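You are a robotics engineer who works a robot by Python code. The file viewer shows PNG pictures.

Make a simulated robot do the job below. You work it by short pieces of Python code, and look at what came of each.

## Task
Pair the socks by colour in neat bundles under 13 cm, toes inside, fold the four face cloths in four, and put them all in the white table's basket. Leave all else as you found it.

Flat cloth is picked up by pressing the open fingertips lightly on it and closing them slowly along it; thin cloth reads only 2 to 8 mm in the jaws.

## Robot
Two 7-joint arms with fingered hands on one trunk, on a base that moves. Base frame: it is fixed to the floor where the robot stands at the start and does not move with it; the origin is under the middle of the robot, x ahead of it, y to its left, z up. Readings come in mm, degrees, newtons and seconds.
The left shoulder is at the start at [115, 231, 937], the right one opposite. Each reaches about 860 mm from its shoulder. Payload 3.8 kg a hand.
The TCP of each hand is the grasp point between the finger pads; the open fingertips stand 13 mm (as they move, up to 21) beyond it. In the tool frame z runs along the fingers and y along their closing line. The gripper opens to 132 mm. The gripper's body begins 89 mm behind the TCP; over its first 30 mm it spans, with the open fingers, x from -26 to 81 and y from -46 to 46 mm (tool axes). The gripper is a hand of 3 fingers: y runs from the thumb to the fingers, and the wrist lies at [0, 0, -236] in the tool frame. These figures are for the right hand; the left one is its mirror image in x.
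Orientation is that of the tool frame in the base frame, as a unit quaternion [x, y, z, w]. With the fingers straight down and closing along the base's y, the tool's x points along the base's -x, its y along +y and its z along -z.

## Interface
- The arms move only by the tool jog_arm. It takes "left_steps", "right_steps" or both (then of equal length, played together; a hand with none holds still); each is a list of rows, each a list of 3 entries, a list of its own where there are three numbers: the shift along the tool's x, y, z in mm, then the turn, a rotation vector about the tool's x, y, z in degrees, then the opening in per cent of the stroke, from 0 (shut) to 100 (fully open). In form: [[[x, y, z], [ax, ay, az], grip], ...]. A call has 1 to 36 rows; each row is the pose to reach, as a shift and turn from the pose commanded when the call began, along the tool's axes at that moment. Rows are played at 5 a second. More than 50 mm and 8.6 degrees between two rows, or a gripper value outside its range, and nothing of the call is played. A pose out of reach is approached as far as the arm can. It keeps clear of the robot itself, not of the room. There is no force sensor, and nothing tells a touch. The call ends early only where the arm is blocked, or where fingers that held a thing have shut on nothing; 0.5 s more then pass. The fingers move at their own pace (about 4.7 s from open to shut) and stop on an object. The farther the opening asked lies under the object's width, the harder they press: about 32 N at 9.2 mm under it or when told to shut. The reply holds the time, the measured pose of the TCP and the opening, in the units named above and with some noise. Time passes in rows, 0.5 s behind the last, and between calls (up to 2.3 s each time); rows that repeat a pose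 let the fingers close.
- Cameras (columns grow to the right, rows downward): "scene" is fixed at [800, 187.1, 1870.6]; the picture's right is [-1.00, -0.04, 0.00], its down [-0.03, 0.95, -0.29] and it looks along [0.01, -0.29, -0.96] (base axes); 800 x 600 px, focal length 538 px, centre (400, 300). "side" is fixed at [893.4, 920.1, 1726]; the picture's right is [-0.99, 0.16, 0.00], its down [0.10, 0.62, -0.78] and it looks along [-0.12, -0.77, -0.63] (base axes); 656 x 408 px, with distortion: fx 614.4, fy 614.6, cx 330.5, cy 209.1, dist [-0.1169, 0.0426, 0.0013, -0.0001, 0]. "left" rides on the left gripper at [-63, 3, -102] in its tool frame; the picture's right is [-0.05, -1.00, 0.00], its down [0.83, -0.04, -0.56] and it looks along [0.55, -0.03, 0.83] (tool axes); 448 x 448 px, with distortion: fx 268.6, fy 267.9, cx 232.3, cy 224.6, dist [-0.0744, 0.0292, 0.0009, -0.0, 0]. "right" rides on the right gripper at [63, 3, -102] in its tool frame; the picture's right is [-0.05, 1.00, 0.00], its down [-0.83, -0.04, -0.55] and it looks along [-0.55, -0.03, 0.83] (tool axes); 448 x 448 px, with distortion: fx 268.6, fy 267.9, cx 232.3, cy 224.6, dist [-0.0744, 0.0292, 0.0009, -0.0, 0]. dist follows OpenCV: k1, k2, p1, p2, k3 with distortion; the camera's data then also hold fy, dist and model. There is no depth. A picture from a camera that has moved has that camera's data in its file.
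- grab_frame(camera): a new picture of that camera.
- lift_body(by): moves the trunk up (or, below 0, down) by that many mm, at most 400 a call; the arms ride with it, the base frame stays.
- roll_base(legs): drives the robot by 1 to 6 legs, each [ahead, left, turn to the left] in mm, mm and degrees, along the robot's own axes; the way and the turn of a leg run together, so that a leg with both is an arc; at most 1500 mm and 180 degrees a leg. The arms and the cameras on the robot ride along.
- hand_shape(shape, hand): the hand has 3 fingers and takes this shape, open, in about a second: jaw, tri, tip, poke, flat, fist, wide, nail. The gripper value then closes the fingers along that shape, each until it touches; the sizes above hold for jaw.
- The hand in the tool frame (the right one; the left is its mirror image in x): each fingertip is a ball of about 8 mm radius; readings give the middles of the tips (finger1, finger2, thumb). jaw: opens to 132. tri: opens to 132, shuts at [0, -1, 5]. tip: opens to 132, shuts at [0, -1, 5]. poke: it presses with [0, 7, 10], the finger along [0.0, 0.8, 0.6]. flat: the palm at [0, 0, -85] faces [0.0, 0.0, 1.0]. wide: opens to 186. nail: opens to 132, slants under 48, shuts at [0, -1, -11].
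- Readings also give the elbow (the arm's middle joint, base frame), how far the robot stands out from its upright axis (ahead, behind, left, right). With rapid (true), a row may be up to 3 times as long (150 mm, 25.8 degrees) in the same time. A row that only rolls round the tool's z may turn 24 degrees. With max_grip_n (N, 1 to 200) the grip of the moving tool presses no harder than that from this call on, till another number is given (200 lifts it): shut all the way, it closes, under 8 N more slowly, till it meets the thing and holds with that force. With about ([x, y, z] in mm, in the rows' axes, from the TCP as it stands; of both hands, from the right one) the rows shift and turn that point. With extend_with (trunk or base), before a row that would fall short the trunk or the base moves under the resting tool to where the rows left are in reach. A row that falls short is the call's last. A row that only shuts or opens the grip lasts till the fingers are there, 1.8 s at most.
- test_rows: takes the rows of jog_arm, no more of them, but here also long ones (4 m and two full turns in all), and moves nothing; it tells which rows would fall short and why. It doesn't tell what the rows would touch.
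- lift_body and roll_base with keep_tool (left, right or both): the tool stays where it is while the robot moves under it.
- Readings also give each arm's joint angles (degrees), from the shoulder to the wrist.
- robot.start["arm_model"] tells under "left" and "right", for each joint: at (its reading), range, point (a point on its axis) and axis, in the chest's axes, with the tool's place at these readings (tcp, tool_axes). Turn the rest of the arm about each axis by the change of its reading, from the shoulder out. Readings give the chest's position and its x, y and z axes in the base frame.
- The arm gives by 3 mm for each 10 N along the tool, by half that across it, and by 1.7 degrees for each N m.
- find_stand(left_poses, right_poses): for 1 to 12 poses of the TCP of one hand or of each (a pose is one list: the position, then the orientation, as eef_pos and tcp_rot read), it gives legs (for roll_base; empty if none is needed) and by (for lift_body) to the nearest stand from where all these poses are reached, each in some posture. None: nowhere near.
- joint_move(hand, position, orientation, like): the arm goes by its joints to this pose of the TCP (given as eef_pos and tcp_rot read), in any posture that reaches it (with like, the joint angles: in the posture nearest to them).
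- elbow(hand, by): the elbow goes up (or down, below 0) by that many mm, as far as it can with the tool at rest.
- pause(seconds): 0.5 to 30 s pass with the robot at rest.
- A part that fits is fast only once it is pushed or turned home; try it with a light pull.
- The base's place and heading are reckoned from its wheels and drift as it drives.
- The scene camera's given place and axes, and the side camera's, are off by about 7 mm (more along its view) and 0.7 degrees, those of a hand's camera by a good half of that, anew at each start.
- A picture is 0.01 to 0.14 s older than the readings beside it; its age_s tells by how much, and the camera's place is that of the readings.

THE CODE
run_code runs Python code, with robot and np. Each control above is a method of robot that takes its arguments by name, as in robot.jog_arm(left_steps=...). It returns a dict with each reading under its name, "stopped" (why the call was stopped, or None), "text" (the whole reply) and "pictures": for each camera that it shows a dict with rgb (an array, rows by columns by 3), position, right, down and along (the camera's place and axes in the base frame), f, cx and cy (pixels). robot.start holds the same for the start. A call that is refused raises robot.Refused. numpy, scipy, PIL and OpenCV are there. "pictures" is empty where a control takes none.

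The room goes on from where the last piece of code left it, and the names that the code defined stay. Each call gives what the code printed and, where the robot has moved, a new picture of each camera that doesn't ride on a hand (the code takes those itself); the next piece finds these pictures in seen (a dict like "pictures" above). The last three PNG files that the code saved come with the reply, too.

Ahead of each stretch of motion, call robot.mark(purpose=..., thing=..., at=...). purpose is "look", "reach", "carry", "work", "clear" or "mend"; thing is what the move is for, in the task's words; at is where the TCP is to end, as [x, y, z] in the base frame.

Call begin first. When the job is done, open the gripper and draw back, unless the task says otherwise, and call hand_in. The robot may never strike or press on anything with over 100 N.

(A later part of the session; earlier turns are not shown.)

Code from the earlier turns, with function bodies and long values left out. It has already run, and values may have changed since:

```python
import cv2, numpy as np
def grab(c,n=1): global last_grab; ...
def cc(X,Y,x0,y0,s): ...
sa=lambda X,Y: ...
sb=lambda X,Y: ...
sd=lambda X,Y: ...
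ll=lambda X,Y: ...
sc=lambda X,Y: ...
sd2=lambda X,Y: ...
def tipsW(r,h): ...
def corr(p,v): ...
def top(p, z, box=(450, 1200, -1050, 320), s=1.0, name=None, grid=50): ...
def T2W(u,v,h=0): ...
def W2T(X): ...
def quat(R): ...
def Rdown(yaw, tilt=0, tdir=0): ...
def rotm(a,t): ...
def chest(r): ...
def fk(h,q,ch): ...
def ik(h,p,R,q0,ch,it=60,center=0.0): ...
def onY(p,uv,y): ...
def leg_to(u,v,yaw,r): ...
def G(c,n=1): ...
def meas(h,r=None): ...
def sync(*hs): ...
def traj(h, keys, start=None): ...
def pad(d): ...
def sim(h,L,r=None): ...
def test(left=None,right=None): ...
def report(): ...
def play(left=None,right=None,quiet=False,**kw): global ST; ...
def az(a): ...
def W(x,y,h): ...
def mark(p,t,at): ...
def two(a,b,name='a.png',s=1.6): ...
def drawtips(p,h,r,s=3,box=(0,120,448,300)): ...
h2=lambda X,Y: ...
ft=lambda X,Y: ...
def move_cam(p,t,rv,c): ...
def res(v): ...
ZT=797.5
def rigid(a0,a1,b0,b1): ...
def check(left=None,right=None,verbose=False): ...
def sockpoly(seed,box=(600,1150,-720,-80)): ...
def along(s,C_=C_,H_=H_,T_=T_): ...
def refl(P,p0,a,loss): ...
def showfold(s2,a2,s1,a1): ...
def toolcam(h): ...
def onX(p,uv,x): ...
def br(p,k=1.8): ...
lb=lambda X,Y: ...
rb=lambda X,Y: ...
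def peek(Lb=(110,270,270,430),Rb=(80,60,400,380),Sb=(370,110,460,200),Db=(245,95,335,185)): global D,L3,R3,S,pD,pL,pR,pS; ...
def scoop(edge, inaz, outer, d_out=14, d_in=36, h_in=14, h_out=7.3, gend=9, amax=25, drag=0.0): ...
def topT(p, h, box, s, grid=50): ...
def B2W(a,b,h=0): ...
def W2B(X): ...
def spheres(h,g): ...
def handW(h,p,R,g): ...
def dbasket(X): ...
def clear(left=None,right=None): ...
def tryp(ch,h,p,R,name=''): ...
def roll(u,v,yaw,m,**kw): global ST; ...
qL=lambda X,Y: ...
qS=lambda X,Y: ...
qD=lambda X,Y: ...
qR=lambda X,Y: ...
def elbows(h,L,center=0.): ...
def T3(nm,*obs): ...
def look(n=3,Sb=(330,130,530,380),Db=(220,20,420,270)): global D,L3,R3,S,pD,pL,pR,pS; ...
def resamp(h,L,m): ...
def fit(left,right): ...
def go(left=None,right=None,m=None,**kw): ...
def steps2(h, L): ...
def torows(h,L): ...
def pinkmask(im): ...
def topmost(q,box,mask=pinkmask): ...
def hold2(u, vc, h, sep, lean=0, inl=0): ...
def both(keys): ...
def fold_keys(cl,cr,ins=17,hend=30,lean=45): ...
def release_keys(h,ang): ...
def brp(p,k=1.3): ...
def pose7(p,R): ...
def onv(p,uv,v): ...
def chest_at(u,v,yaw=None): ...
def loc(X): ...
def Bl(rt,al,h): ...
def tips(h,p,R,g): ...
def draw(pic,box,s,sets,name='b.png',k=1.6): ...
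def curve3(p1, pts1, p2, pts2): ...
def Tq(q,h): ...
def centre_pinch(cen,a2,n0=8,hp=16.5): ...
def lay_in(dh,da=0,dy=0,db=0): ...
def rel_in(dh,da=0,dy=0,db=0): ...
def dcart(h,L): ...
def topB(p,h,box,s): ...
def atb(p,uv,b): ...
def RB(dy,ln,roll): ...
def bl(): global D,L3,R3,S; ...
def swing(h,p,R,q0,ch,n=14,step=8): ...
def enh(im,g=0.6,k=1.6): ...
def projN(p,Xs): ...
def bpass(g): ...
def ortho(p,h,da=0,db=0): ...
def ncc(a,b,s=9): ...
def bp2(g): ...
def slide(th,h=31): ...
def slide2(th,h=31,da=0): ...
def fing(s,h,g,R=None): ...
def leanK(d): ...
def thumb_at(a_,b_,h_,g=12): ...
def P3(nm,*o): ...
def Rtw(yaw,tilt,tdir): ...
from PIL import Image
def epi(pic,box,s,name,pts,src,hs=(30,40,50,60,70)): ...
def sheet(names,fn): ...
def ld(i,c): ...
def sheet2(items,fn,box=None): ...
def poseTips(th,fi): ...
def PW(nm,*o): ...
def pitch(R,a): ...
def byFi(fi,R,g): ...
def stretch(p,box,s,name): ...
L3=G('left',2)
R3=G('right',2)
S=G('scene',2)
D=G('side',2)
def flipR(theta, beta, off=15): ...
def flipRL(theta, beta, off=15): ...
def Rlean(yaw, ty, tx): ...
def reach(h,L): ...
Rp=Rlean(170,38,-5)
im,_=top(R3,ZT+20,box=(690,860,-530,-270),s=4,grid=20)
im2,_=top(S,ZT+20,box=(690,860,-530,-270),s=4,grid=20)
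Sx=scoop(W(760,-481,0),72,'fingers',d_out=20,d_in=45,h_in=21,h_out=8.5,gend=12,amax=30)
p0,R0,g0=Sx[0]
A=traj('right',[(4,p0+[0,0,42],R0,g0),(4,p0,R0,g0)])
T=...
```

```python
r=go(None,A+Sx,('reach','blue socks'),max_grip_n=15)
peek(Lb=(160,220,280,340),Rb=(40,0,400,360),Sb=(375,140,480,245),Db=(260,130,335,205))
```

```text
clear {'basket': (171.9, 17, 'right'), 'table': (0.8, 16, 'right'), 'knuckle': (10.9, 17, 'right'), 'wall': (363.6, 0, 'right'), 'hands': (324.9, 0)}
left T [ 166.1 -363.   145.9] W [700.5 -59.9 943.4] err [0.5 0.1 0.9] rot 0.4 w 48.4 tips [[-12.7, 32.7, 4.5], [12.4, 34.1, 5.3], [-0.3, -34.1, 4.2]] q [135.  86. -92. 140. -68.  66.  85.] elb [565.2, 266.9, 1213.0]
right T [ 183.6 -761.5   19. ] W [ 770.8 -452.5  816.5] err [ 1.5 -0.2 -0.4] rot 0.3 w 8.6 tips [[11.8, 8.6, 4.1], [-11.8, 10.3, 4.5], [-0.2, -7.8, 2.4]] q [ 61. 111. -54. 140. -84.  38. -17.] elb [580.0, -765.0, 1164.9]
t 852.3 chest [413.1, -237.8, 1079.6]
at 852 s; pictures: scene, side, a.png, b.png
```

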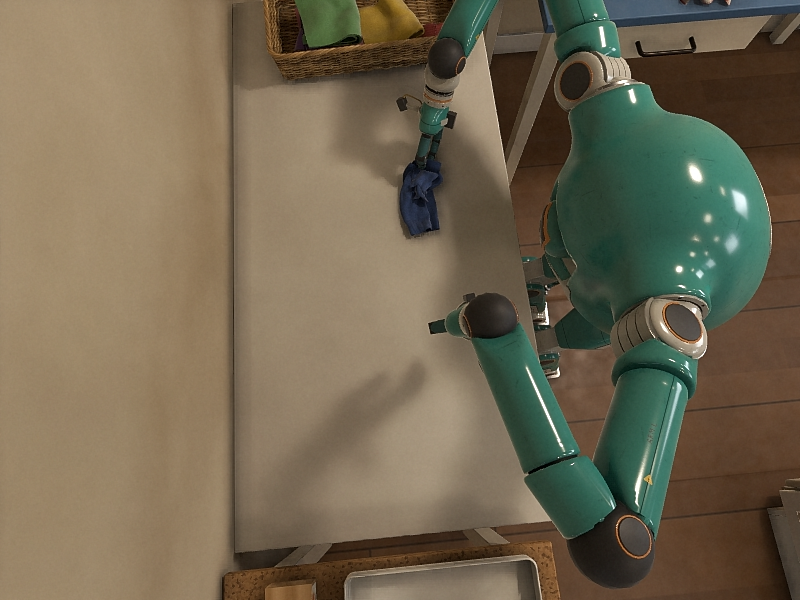

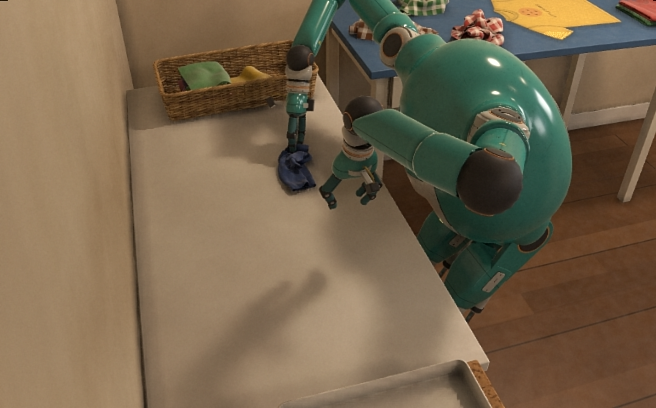

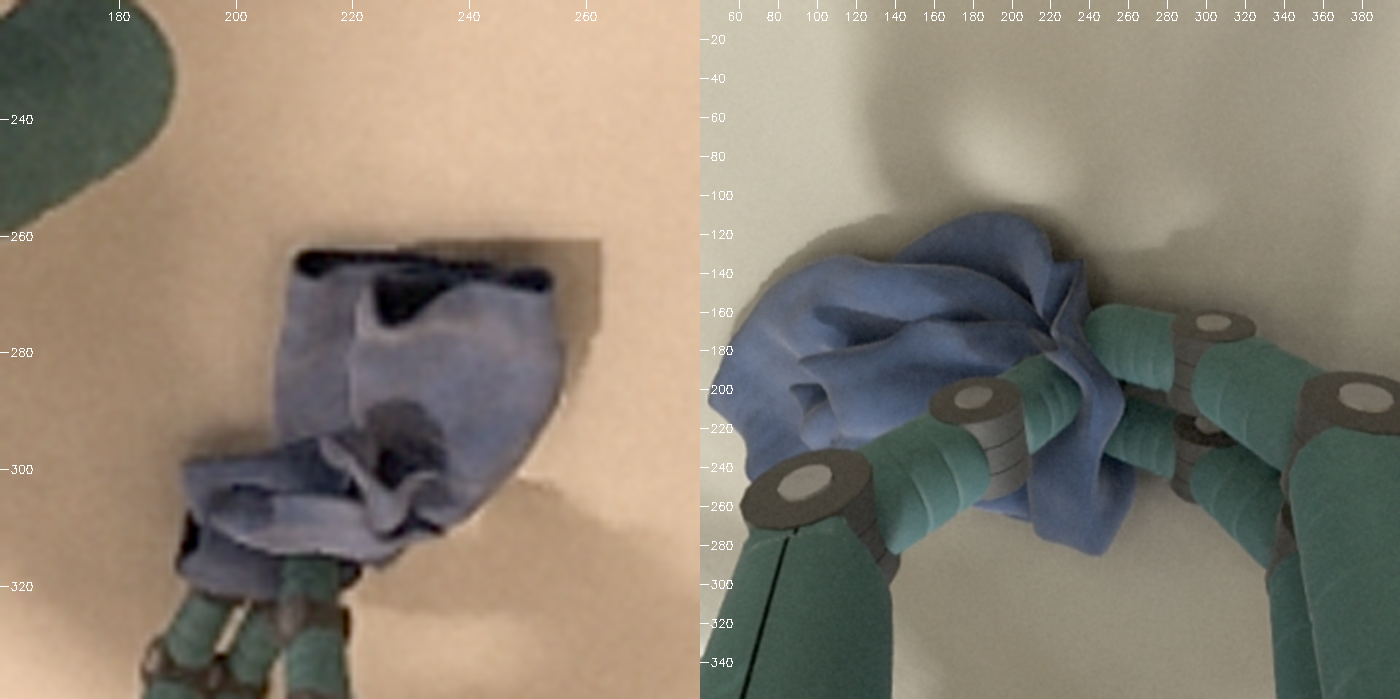

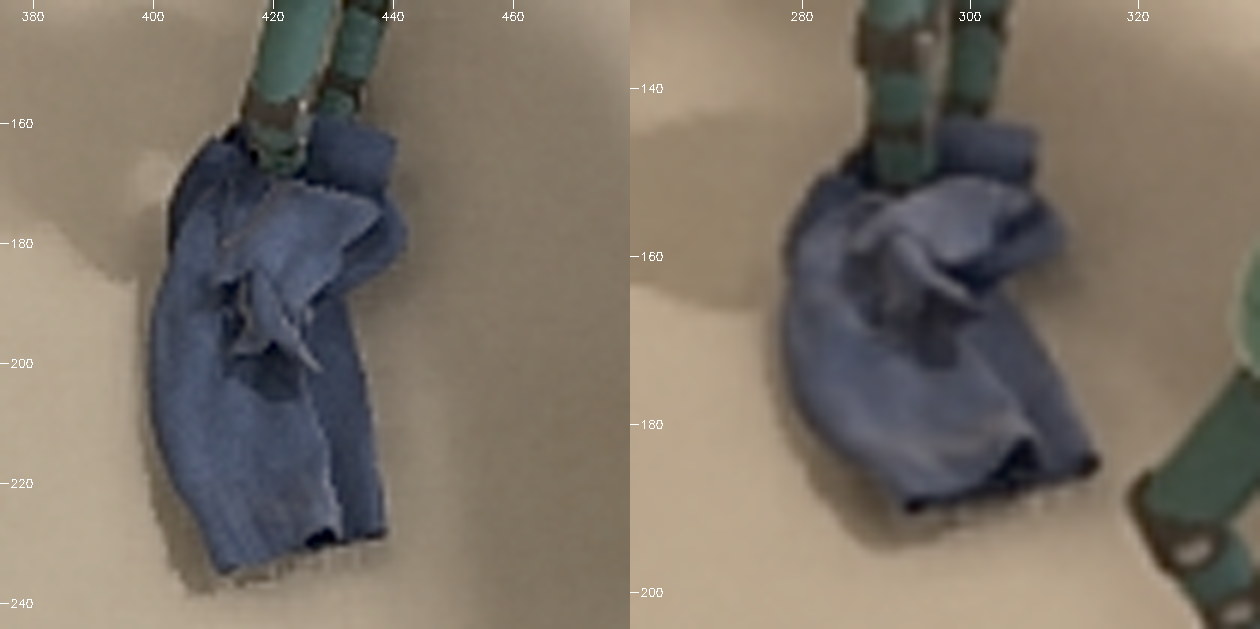

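```python
T=traj('right',[(6,W(769,-428,68),Rlean(167,19,-1),0),(6,W(770,-380,100),Rlean(176,2,-6),0)])
r=go(None,T,('work','blue socks'))
peek(Lb=(150,230,290,390),Rb=(40,0,400,360),Sb=(375,140,480,245),Db=(260,120,345,205))
```

```text
clear {'basket': (177.0, 0, 'right'), 'table': (8.0, 0, 'right'), 'knuckle': (17.8, 0, 'right'), 'wall': (332.3, 11, 'right'), 'hands': (261.7, 11)}
left T [ 166.2 -363.1  145.9] W [700.6 -59.9 943.4] err [0.6 0.1 0.9] rot 0.4 w 48.4 tips [[-12.7, 32.7, 4.5], [12.4, 34.1, 5.3], [-0.3, -34.1, 4.2]] q [135.  86. -92. 140. -68.  66.  85.] elb [565.2, 266.9, 1213.0]
right T [ 194.5 -690.   100. ] W [ 772.1 -380.2  897.5] err [ 2.1 -0.2  0. ] rot 0.4 w 8.4 tips [[12.0, 7.6, 4.9], [-11.8, 10.3, 4.5], [-0.2, -7.8, 2.4]] q [ 94.  76. -53. 129. -76.  95.  -2.] elb [733.9, -677.0, 1096.1]
t 855.2 chest [413.0, -237.7, 1080.0]
at 856 s; pictures: scene, side, a.png, b.png
```

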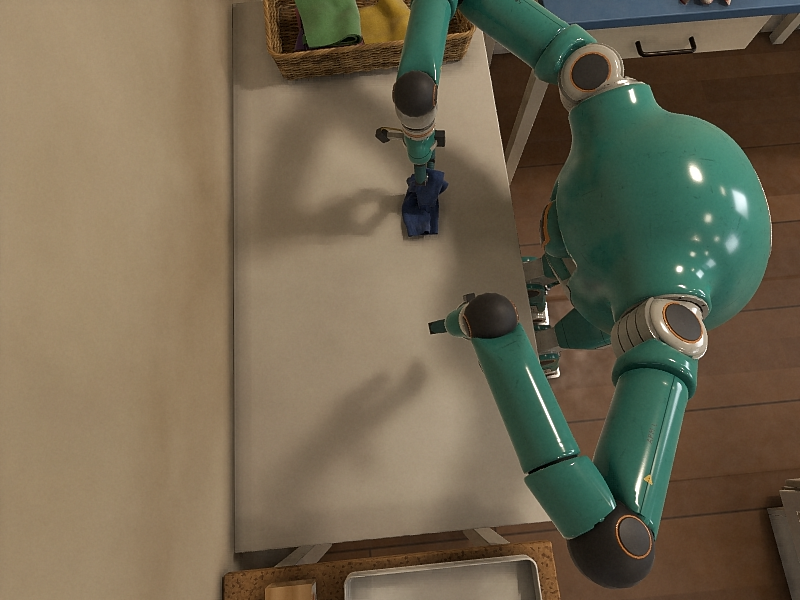

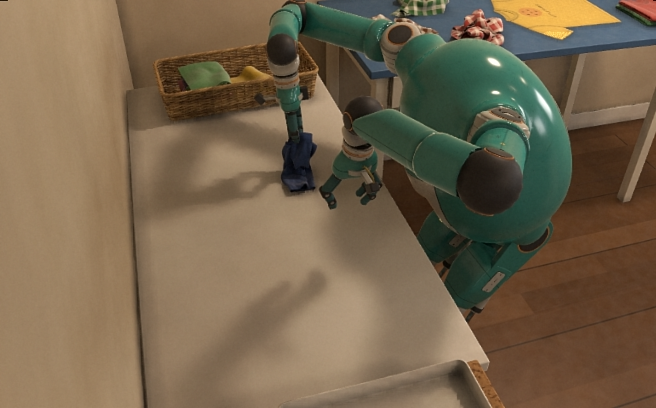

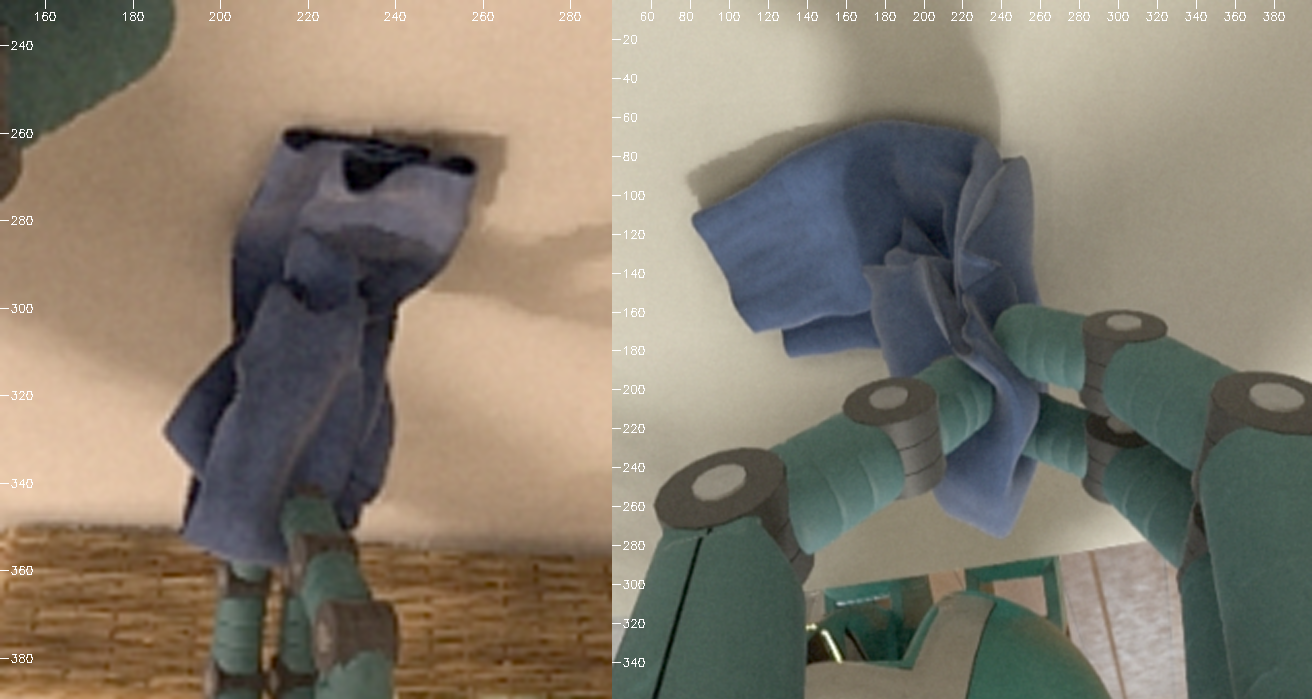

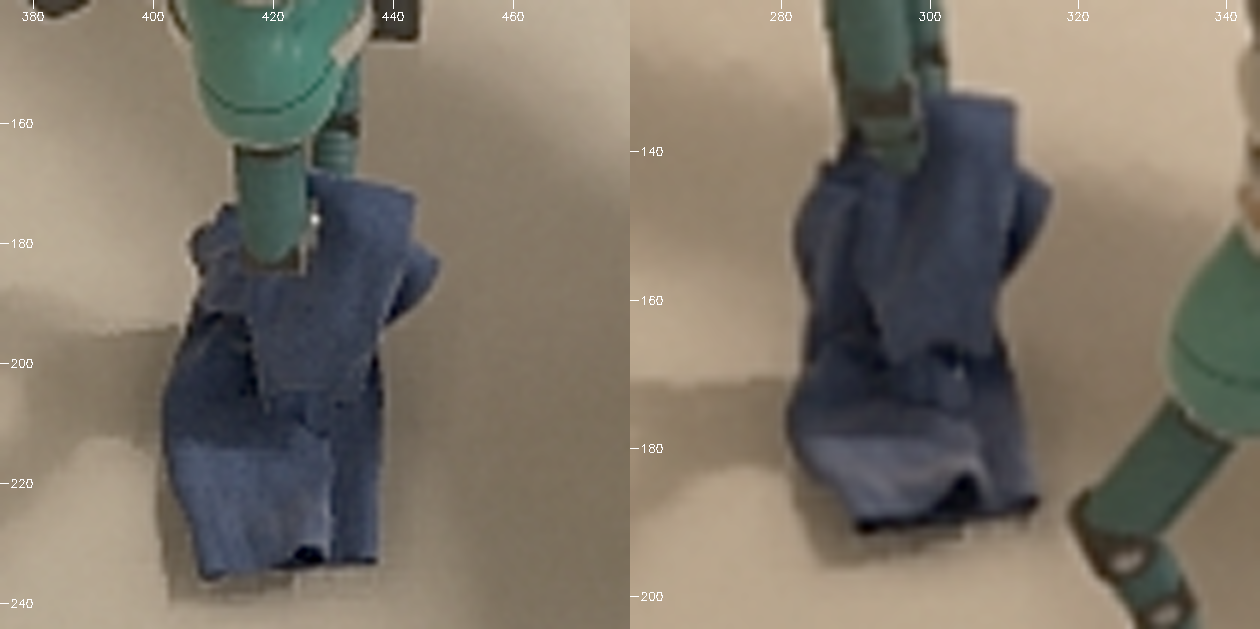

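```python
PW('outer toe near',(L3,pL(283,282)),(S,pS(345,385)),(D,pD(962,348)))
PW('outer toe far',(L3,pL(362,300)),(S,pS(258,392)),(D,pD(890,360)),(R3,pR(888,255)))
PW('inner toe near',(L3,pL(305,235)),(S,pS(330,420)),(D,pD(965,398)))
PW('inner toe far',(L3,pL(355,255)),(S,pS(265,412)),(R3,pR(903,218)))
PW('cuff far',(L3,pL(475,168)),(S,pS(203,577)),(D,pD(857,528)),(R3,pR(693,215)))
PW('cuff near',(L3,pL(287,133)),(S,pS(378,562)),(D,pD(1040,503)),(R3,pR(790,355)))
PW('nose near',(L3,pL(182,538)),(S,pS(414,195)),(D,pD(1013,100)),(R3,pR(1003,535)))
PW('inner nose near',(L3,pL(166,432)),(S,pS(439,262)),(D,pD(1052,192)))
```

```text
outer toe near [ 753. -348.] 32 [0.4, 2.2, 2.5]
outer toe far [ 782. -345.] 33 [2.2, 1.7, 1.4, 1.7]
inner toe near [ 756. -340.] 17 [1.8, 1.2, 0.7]
inner toe far [ 782. -349.] 12 [4.2, 4.2, 5.9]
cuff far [ 800. -278.] 16 [1.7, 0.4, 1.8, 0.8]
cuff near [ 738. -288.] 9 [0.7, 1.1, 0.6, 0.9]
nose near [ 733. -379.] 111 [2.2, 0.4, 0.4, 2.0]
inner nose near [ 721. -371.] 80 [1.3, 0.6, 1.7]
at 856 s; pictures: none, as the robot has not moved
```

```python
T=traj('right',[(4,W(772,-347,96),Rlean(181,-16,-6),0),(4,W(774,-322,78),Rlean(184,-30,-6),0)])
r=go(None,T,('work','blue socks'))
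peek(Lb=(150,210,290,370),Rb=(40,0,400,360),Sb=(375,155,480,260),Db=(260,125,345,210))
```

```text
clear {'basket': (296.0, 0, 'right'), 'table': (60.8, 7, 'right'), 'knuckle': (68.5, 7, 'right'), 'wall': (312.8, 7, 'right'), 'hands': (102.9, 7)}
left T [ 166.1 -363.   145.6] W [700.4 -59.9 943.1] err [0.4 0.1 0.6] rot 0.4 w 48.4 tips [[-12.7, 32.7, 4.5], [12.4, 34.1, 5.3], [-0.3, -34.1, 4.2]] q [134.  86. -92. 140. -69.  66.  85.] elb [565.1, 267.0, 1215.0]
right T [ 206.1 -632.8   77.5] W [ 776.  -321.9  875. ] err [ 2.   0.1 -0.5] rot 0.5 w 7.0 tips [[11.7, 8.7, 3.8], [-11.4, 11.0, 5.3], [-0.3, -6.8, 1.3]] q [119.  45. -86. 111. -75. 107.   3.] elb [808.9, -495.9, 1137.1]
t 861.0 chest [412.2, -237.8, 1082.4]
at 862 s; pictures: scene, side, a.png, b.png
```

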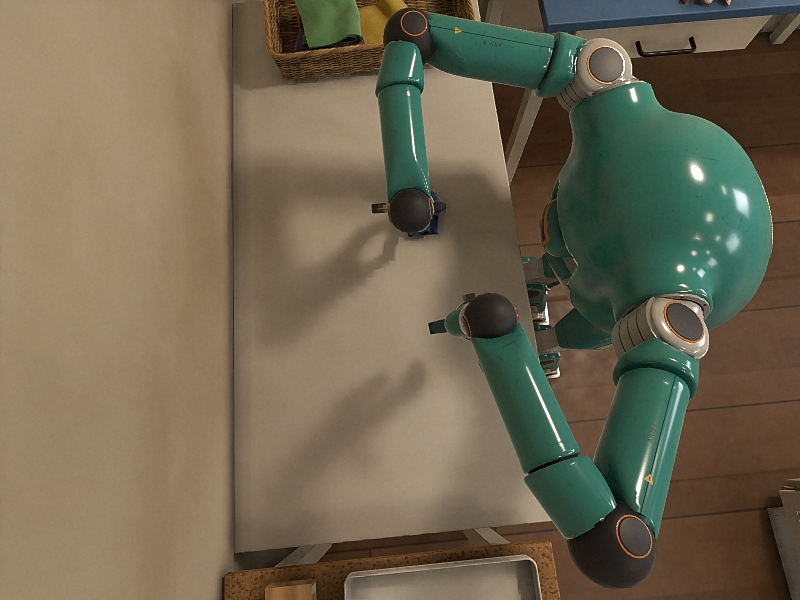

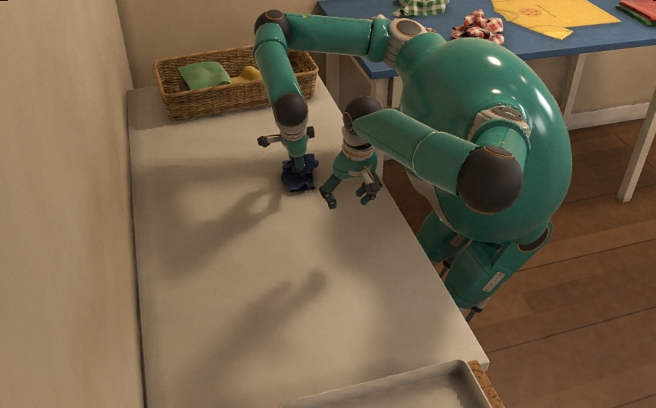

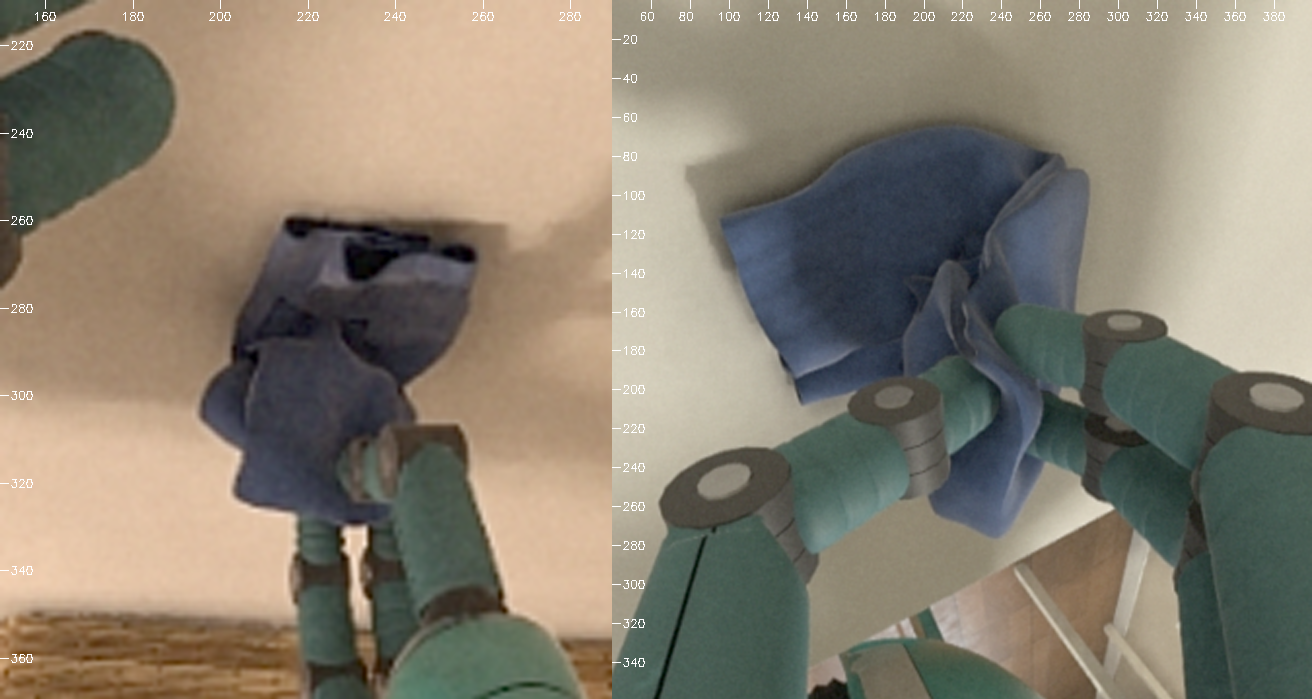

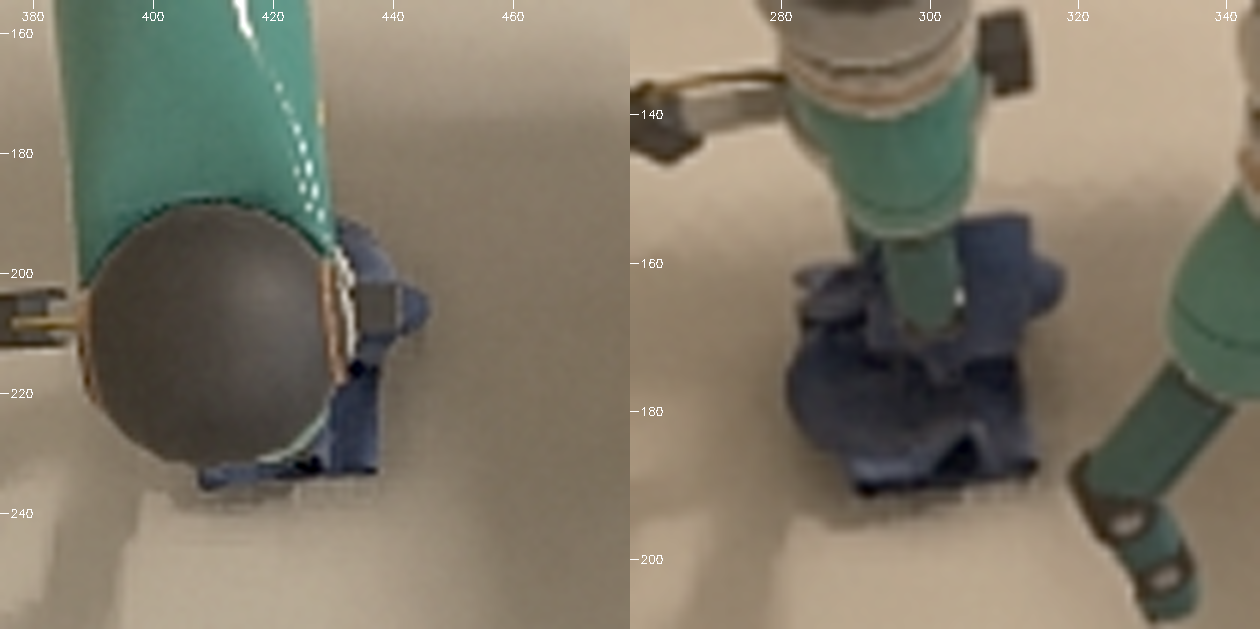

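```python
T=traj('right',[(3,W(776,-305,63),Rlean(186,-36,-5),0),(3,W(777,-291,46),Rlean(187,-42,-4),0)])
r=go(None,T,('work','blue socks'))
peek(Lb=(150,210,290,350),Rb=(40,0,400,360),Sb=(375,165,480,270),Db=(260,135,345,220))
```

```text
clear {'basket': (371.7, 0, 'right'), 'table': (27.8, 5, 'right'), 'knuckle': (30.6, 5, 'right'), 'wall': (307.2, 5, 'right'), 'hands': (53.6, 5)}
left T [ 166.2 -363.   145.9] W [700.5 -59.8 943.4] err [0.5 0.2 0.9] rot 0.4 w 48.4 tips [[-12.7, 32.7, 4.5], [12.4, 34.1, 5.3], [-0.3, -34.1, 4.2]] q [135.  86. -92. 140. -68.  66.  85.] elb [565.1, 267.0, 1213.9]
right T [ 212.4 -602.2   45.6] W [ 778.2 -290.8  843.1] err [ 1.2  0.2 -0.4] rot 0.2 w 6.2 tips [[11.7, 8.7, 3.8], [-11.4, 11.0, 5.3], [0.0, -6.1, 1.1]] q [ 127.   29. -103.   98.  -71.  104.   -1.] elb [802.1, -401.0, 1149.0]
t 863.6 chest [412.3, -237.9, 1081.5]
at 865 s; pictures: scene, side, a.png, b.png
```

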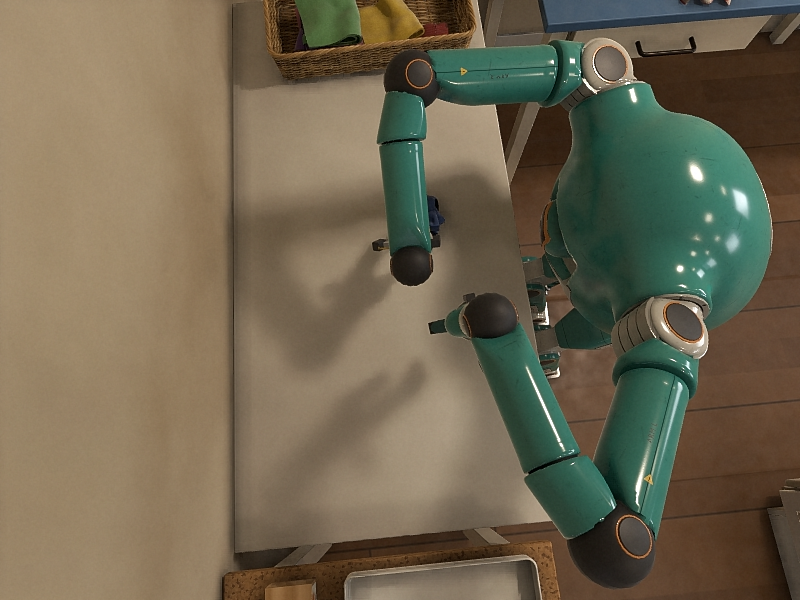

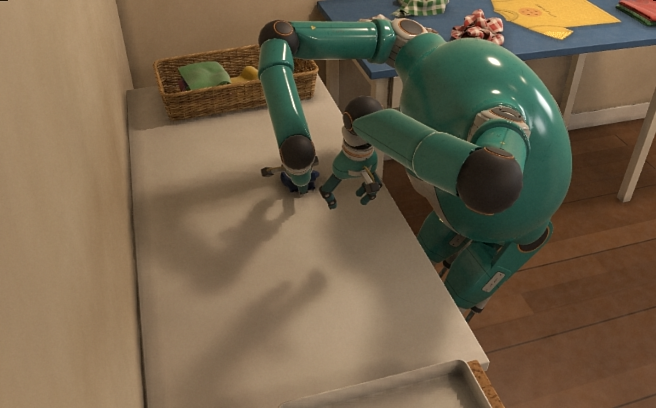

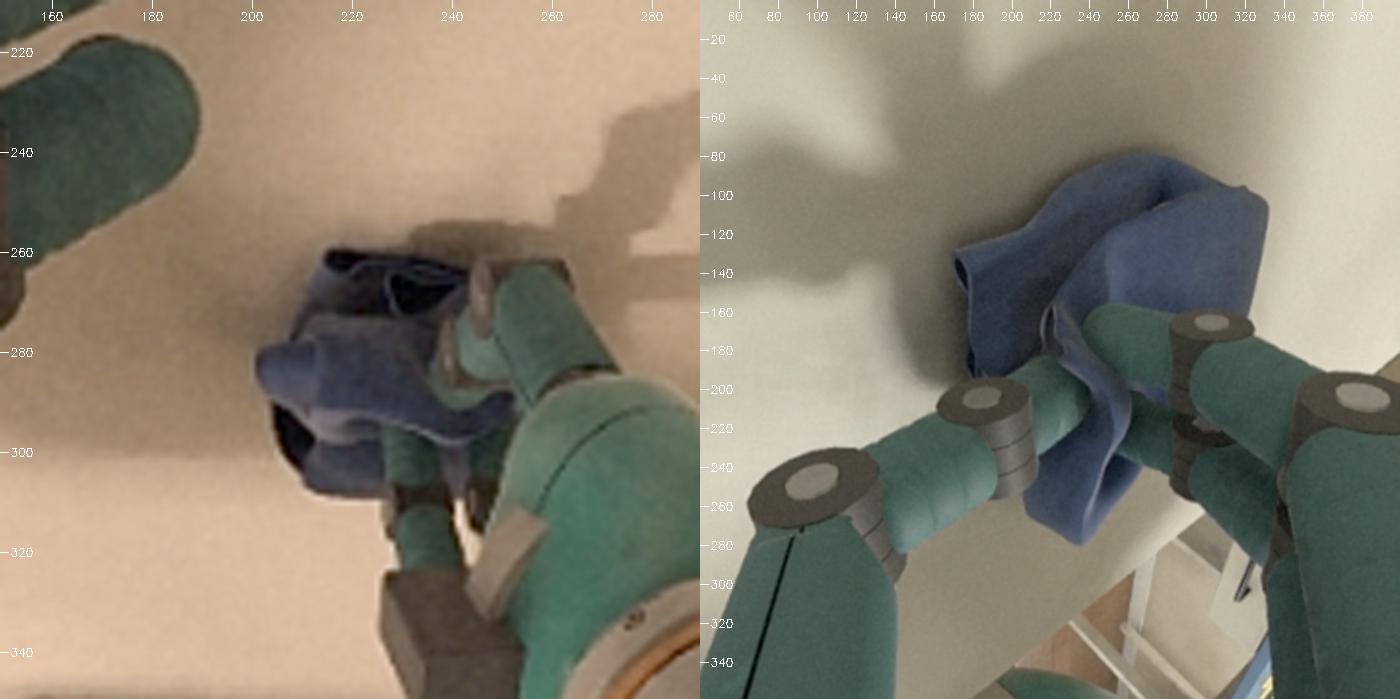

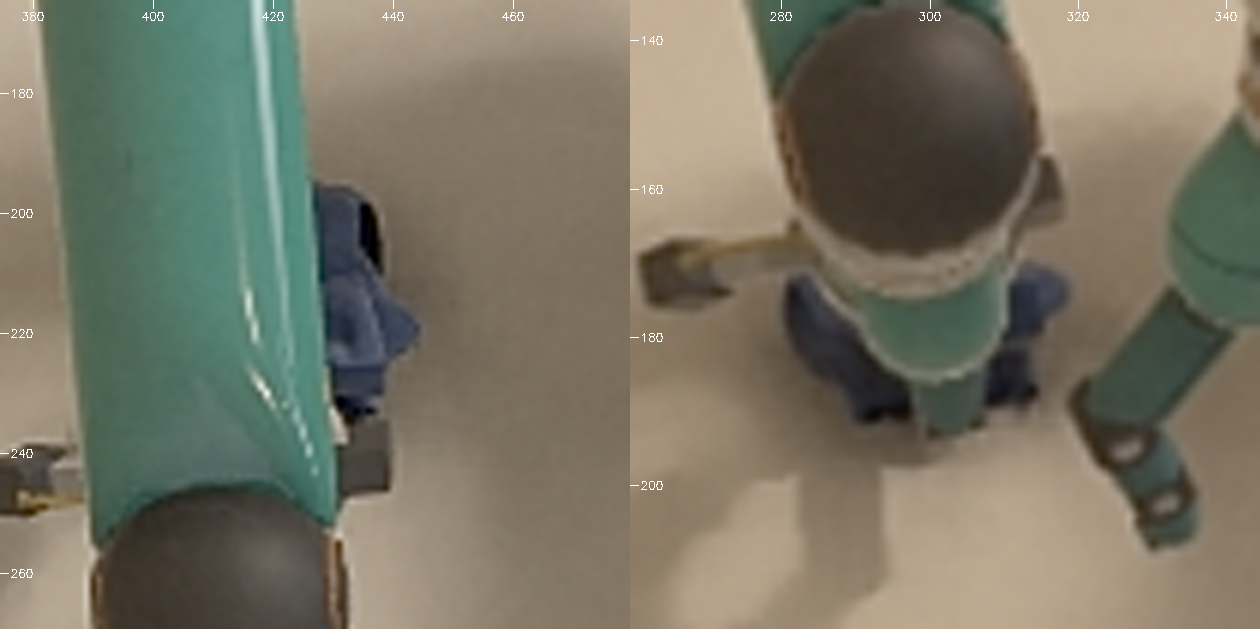

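```python
R1=Rlean(187,-38,-4); R2=Rlean(187,-32,-4)
T=traj('right',[(4,byFi(W(779,-297,53),R1,17),R1,17),(4,byFi(W(779,-293,60),R2,34),R2,34),(4,W(777,-285,95),Rlean(186,-15,-5),58),(6,W(775,-325,125),Rlean(184,0,-6),92)])
for i in (0,3,7,11): print([(t-[0,0,ZT]).round() for t in tips('right',*T[i])])
r=go(None,T,('clear','blue socks'),max_grip_n=200)
peek(Lb=(160,220,290,350),Rb=(60,0,360,300),Sb=(375,165,480,270),Db=(260,140,340,220))
```

```text
[array([ 790., -299.,   47.]), array([ 767., -301.,   50.]), array([ 775., -284.,   36.])]
[array([ 791., -296.,   51.]), array([ 767., -298.,   55.]), array([ 774., -270.,   34.])]
[array([ 791., -292.,   58.]), array([ 767., -294.,   62.]), array([ 771., -250.,   35.])]
[array([ 793., -321.,   98.]), array([ 769., -323.,  100.]), array([ 772., -250.,   82.])]
clear {'basket': (319.9, 17, 'right'), 'table': (25.0, 5, 'right'), 'knuckle': (30.7, 3, 'right'), 'wall': (306.7, 4, 'right'), 'hands': (55.5, 6)}
left T [ 166.1 -363.   145.9] W [700.5 -59.9 943.4] err [0.5 0.1 0.9] rot 0.4 w 48.4 tips [[-12.7, 32.7, 4.5], [12.4, 34.1, 5.3], [-0.3, -34.1, 4.2]] q [135.  86. -92. 140. -68.  66.  85.] elb [564.9, 266.9, 1212.9]
right T [ 205.8 -635.5  124.3] W [ 776.1 -324.6  921.8] err [ 1.1  0.4 -0.7] rot 0.3 w 90.8 tips [[11.9, 53.3, 5.6], [-12.7, 54.3, 5.4], [-0.4, -54.1, 4.8]] q [129.  70. -89. 124. -68.  81.  -9.] elb [753.8, -617.0, 1199.1]
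t 869.9 chest [413.1, -237.8, 1079.8]
at 870 s; pictures: scene, side, a.png, b.png
```

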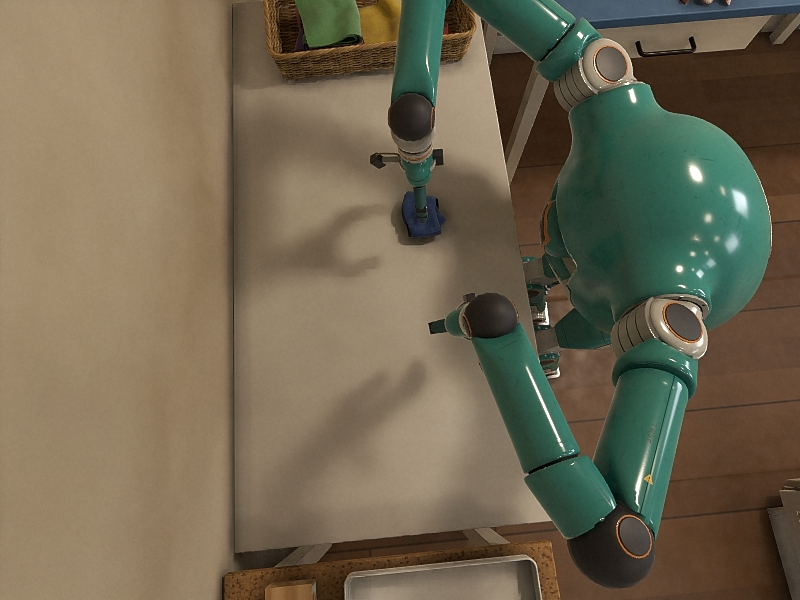

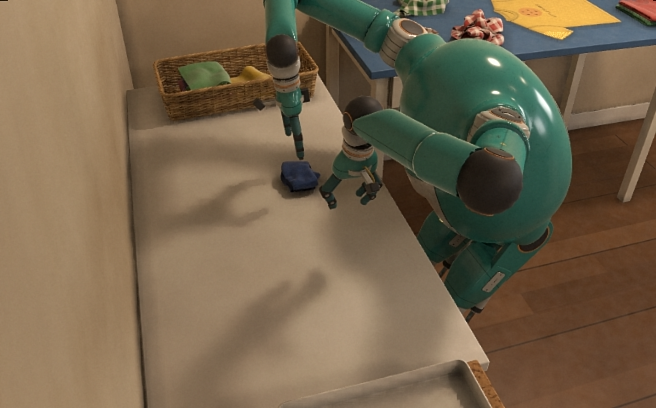

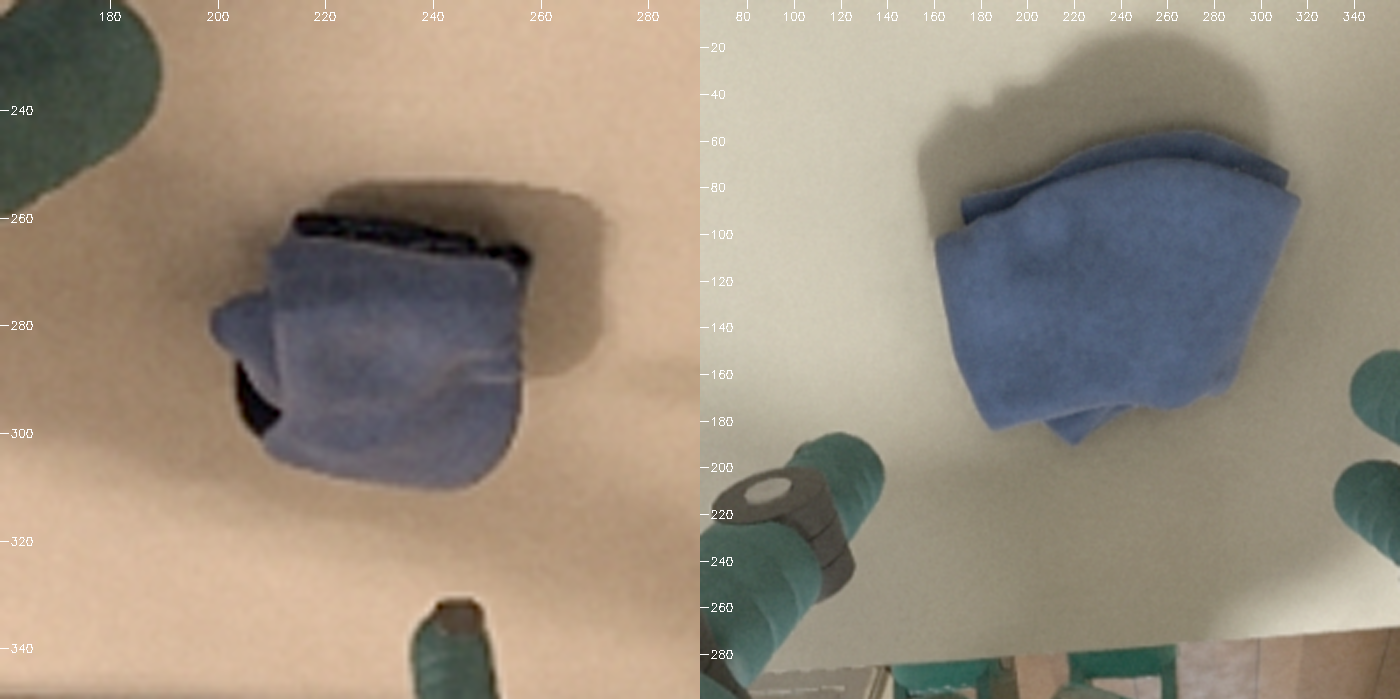

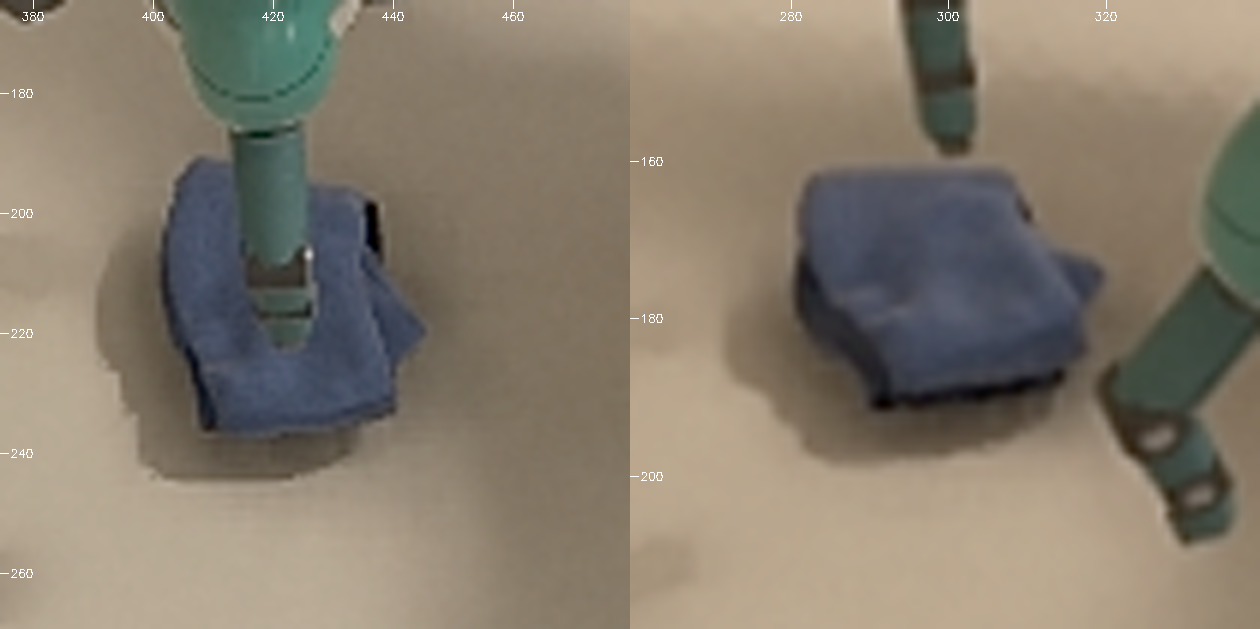

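```python
Q=[PW('nose far',(L3,pL(515,270)),(S,pS(218,428)),(D,pD(893,388)),(R3,pR(937,240))),
PW('nose near',(L3,pL(268,250)),(S,pS(396,408)),(D,pD(1086,348)),(R3,pR(995,430))),
PW('inner corner',(L3,pL(208,318)),(S,pS(426,330)),(D,pD(1104,272)),(R3,pR(1075,445))),
PW('cuff far',(L3,pL(530,257)),(S,pS(203,429)),(D,pD(872,405)),(R3,pR(962,198))),
PW('cuff near',(L3,pL(295,217)),(D,pD(1064,378))),
PW('loop far',(S,pS(195,160)),(R3,pR(1300,202)),(D,pD(815,178))),
PW('loop near',(S,pS(372,203)),(R3,pR(1235,385)),(L3,pL(262,435))),
PW('side far',(S,pS(161,270)),(R3,pR(1190,131)),(D,pD(797,290)))]
Q=np.array(Q); d=np.linalg.norm(Q[:,None]-Q[None],axis=2); print(d.max().round(),np.unravel_index(d.argmax(),d.shape))
im,_=top(R3,ZT+30,box=(690,860,-420,-240),s=4,grid=20); im2,_=top(S,ZT+30,box=(690,860,-420,-240),s=4,grid=20)
Image.fromarray(np.hstack([br({'rgb':im},1.4),br({'rgb':im2},1.4)])).save('c.png')
```

```text
nose far [ 793. -273.] 24 [0.5, 1.6, 1.5, 1.3]
nose near [ 730. -284.] 25 [0.4, 1.6, 2.4, 3.9]
inner corner [ 721. -314.] 29 [0.6, 0.8, 0.6, 0.6]
cuff far [ 800. -279.] 14 [1.9, 0.8, 1.5, 1.2]
cuff near [ 738. -290.] 8 [0.5, 0.5]
loop far [ 806. -377.] 31 [1.0, 0.8, 0.8]
loop near [ 746. -365.] 33 [5.9, 3.8, 3.0]
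side far [ 818. -347.] 8 [2.8, 2.5, 1.9]
121.0 (np.int64(1), np.int64(5))
at 870 s; pictures: c.png
```

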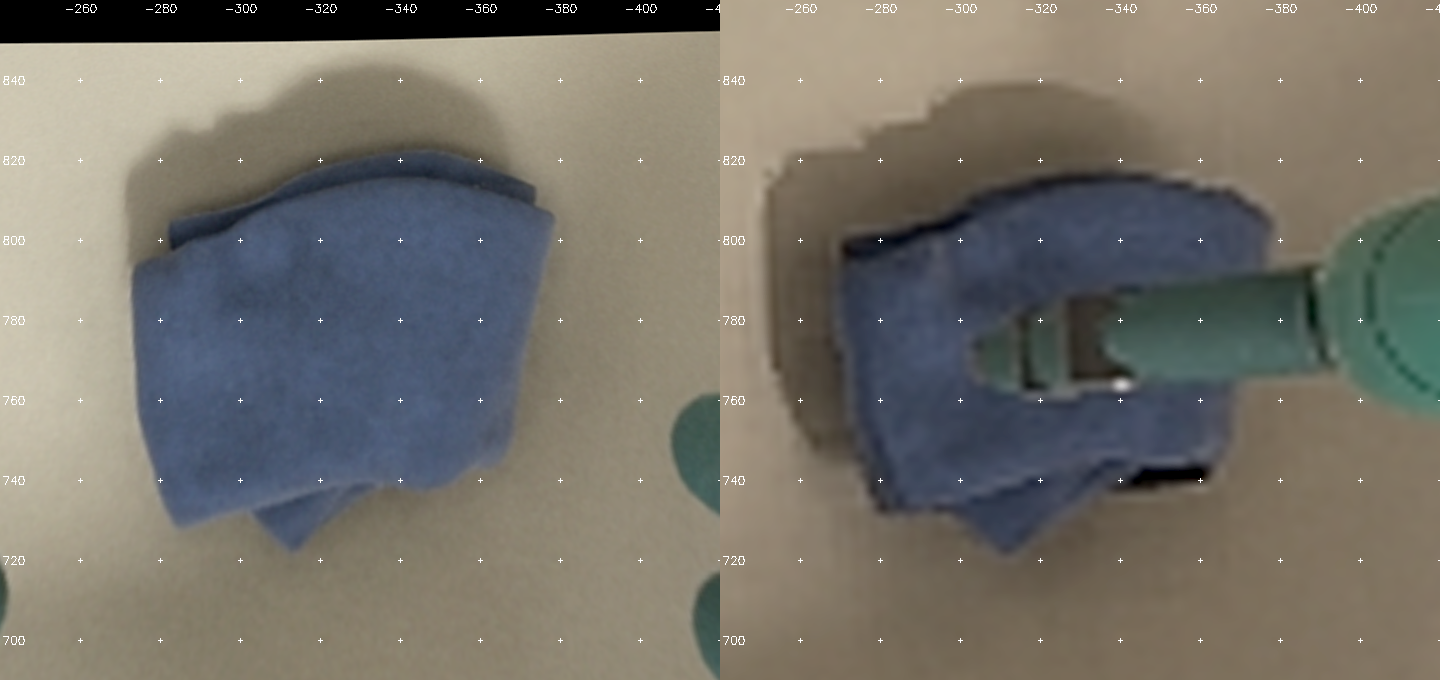

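```python
Sx=scoop(W(768,-370,0),84,'fingers',d_out=20,d_in=43,h_in=25,h_out=8.5,gend=14,amax=33)
p0,R0,g0=Sx[0]; print(g0,len(Sx),[(t-[0,0,ZT]).round() for t in tips('right',*Sx[0])],[(t-[0,0,ZT]).round() for t in tips('right',Sx[-1][0],Sx[-1][1],14)],(Sx[-1][0]-[0,0,ZT]).round())
A=traj('right',[(6,p0+[0,0,45],R0,g0+8),(5,p0,R0,g0)])
print(clear(None,A+Sx),check(None,A+Sx,True))
Rg=Sx[-1][1]
def Rb(tilt,dyaw=0): return Rtw(-90+dyaw,tilt,180+dyaw)
print(B2W(-136,-48,27)-[0,0,ZT])
C=traj('right',[(5,W(770,-335,85),Rg,0),(6,W(765,-450,165),Rdown(205,33,115),0),(9,B2W(-168,30,185),Rb(33,-12),0),(4,B2W(-172,-48,150),Rb(33),0),(5,B2W(-172,-48,65),Rb(33),0),(5,B2W(-136,-48,29),Rb(33),0)],start=Sx[-1])
print(len(C),clear(None,C),check(None,resamp('right',A[::3]+Sx[::5]+C,36),True))
```

```text
48.624880038277226 14 [array([ 778., -391.,    8.]), array([ 754., -388.,    8.]), array([ 772., -327.,   26.])] [array([ 782., -353.,    8.]), array([ 758., -351.,    8.]), array([ 772., -327.,   26.])] [ 771. -342.   21.]
right 25 rows, max step 13.6 mm 3.9 deg
right sim err 0.0@13 qmin [ 77.  73. -87. 126. -94.  42. -11.] qmax [126.  92. -64. 139. -70.  79.   1.] elbow zmin 1096
every row is in reach
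right fingertips at the last pose, as now bent (base frame): [[780.0, -386.0, 784.0], [756.0, -383.0, 784.0], [777.0, -295.0, 843.0]]
{'basket': (234.6, 24, 'right'), 'table': (0.8, 18, 'right'), 'knuckle': (8.0, 19, 'right'), 'wall': (321.9, 0, 'right'), 'hands': (194.7, 0)} True
[ 787.5 -895.4   27. ]
right 36 rows, max step 56.5 mm 10.9 deg
right sim err 96.0@26 qmin [  32.   74. -104.   78.  -94.   39. -172.] qmax [126. 118. -21. 140. -40. 115.   1.] elbow zmin 1122
right hand would fall short: row 23, 24, 25, 26, 27, 28, 29, 30, 31, 32, 33, 34, 35, 36 (row 23: joint 6, 7 at its end (1 is at the shoulder); short by 23.0 mm and 4.0 degrees; another posture of the arm reaches the last pose; with extend_with the robot looks for a place from which the rows are in reach)
right fingertips at the last pose, as now bent (base frame): [[829.0, -876.0, 792.0], [833.0, -900.0, 792.0], [742.0, -904.0, 851.0]]
34 {'basket': (28.4, 33, 'right'), 'table': (11.4, 33, 'right'), 'knuckle': (17.8, 33, 'right'), 'wall': (303.4, 33, 'right'), 'hands': (244.7, 4)} False
at 870 s; pictures: scene, side
```

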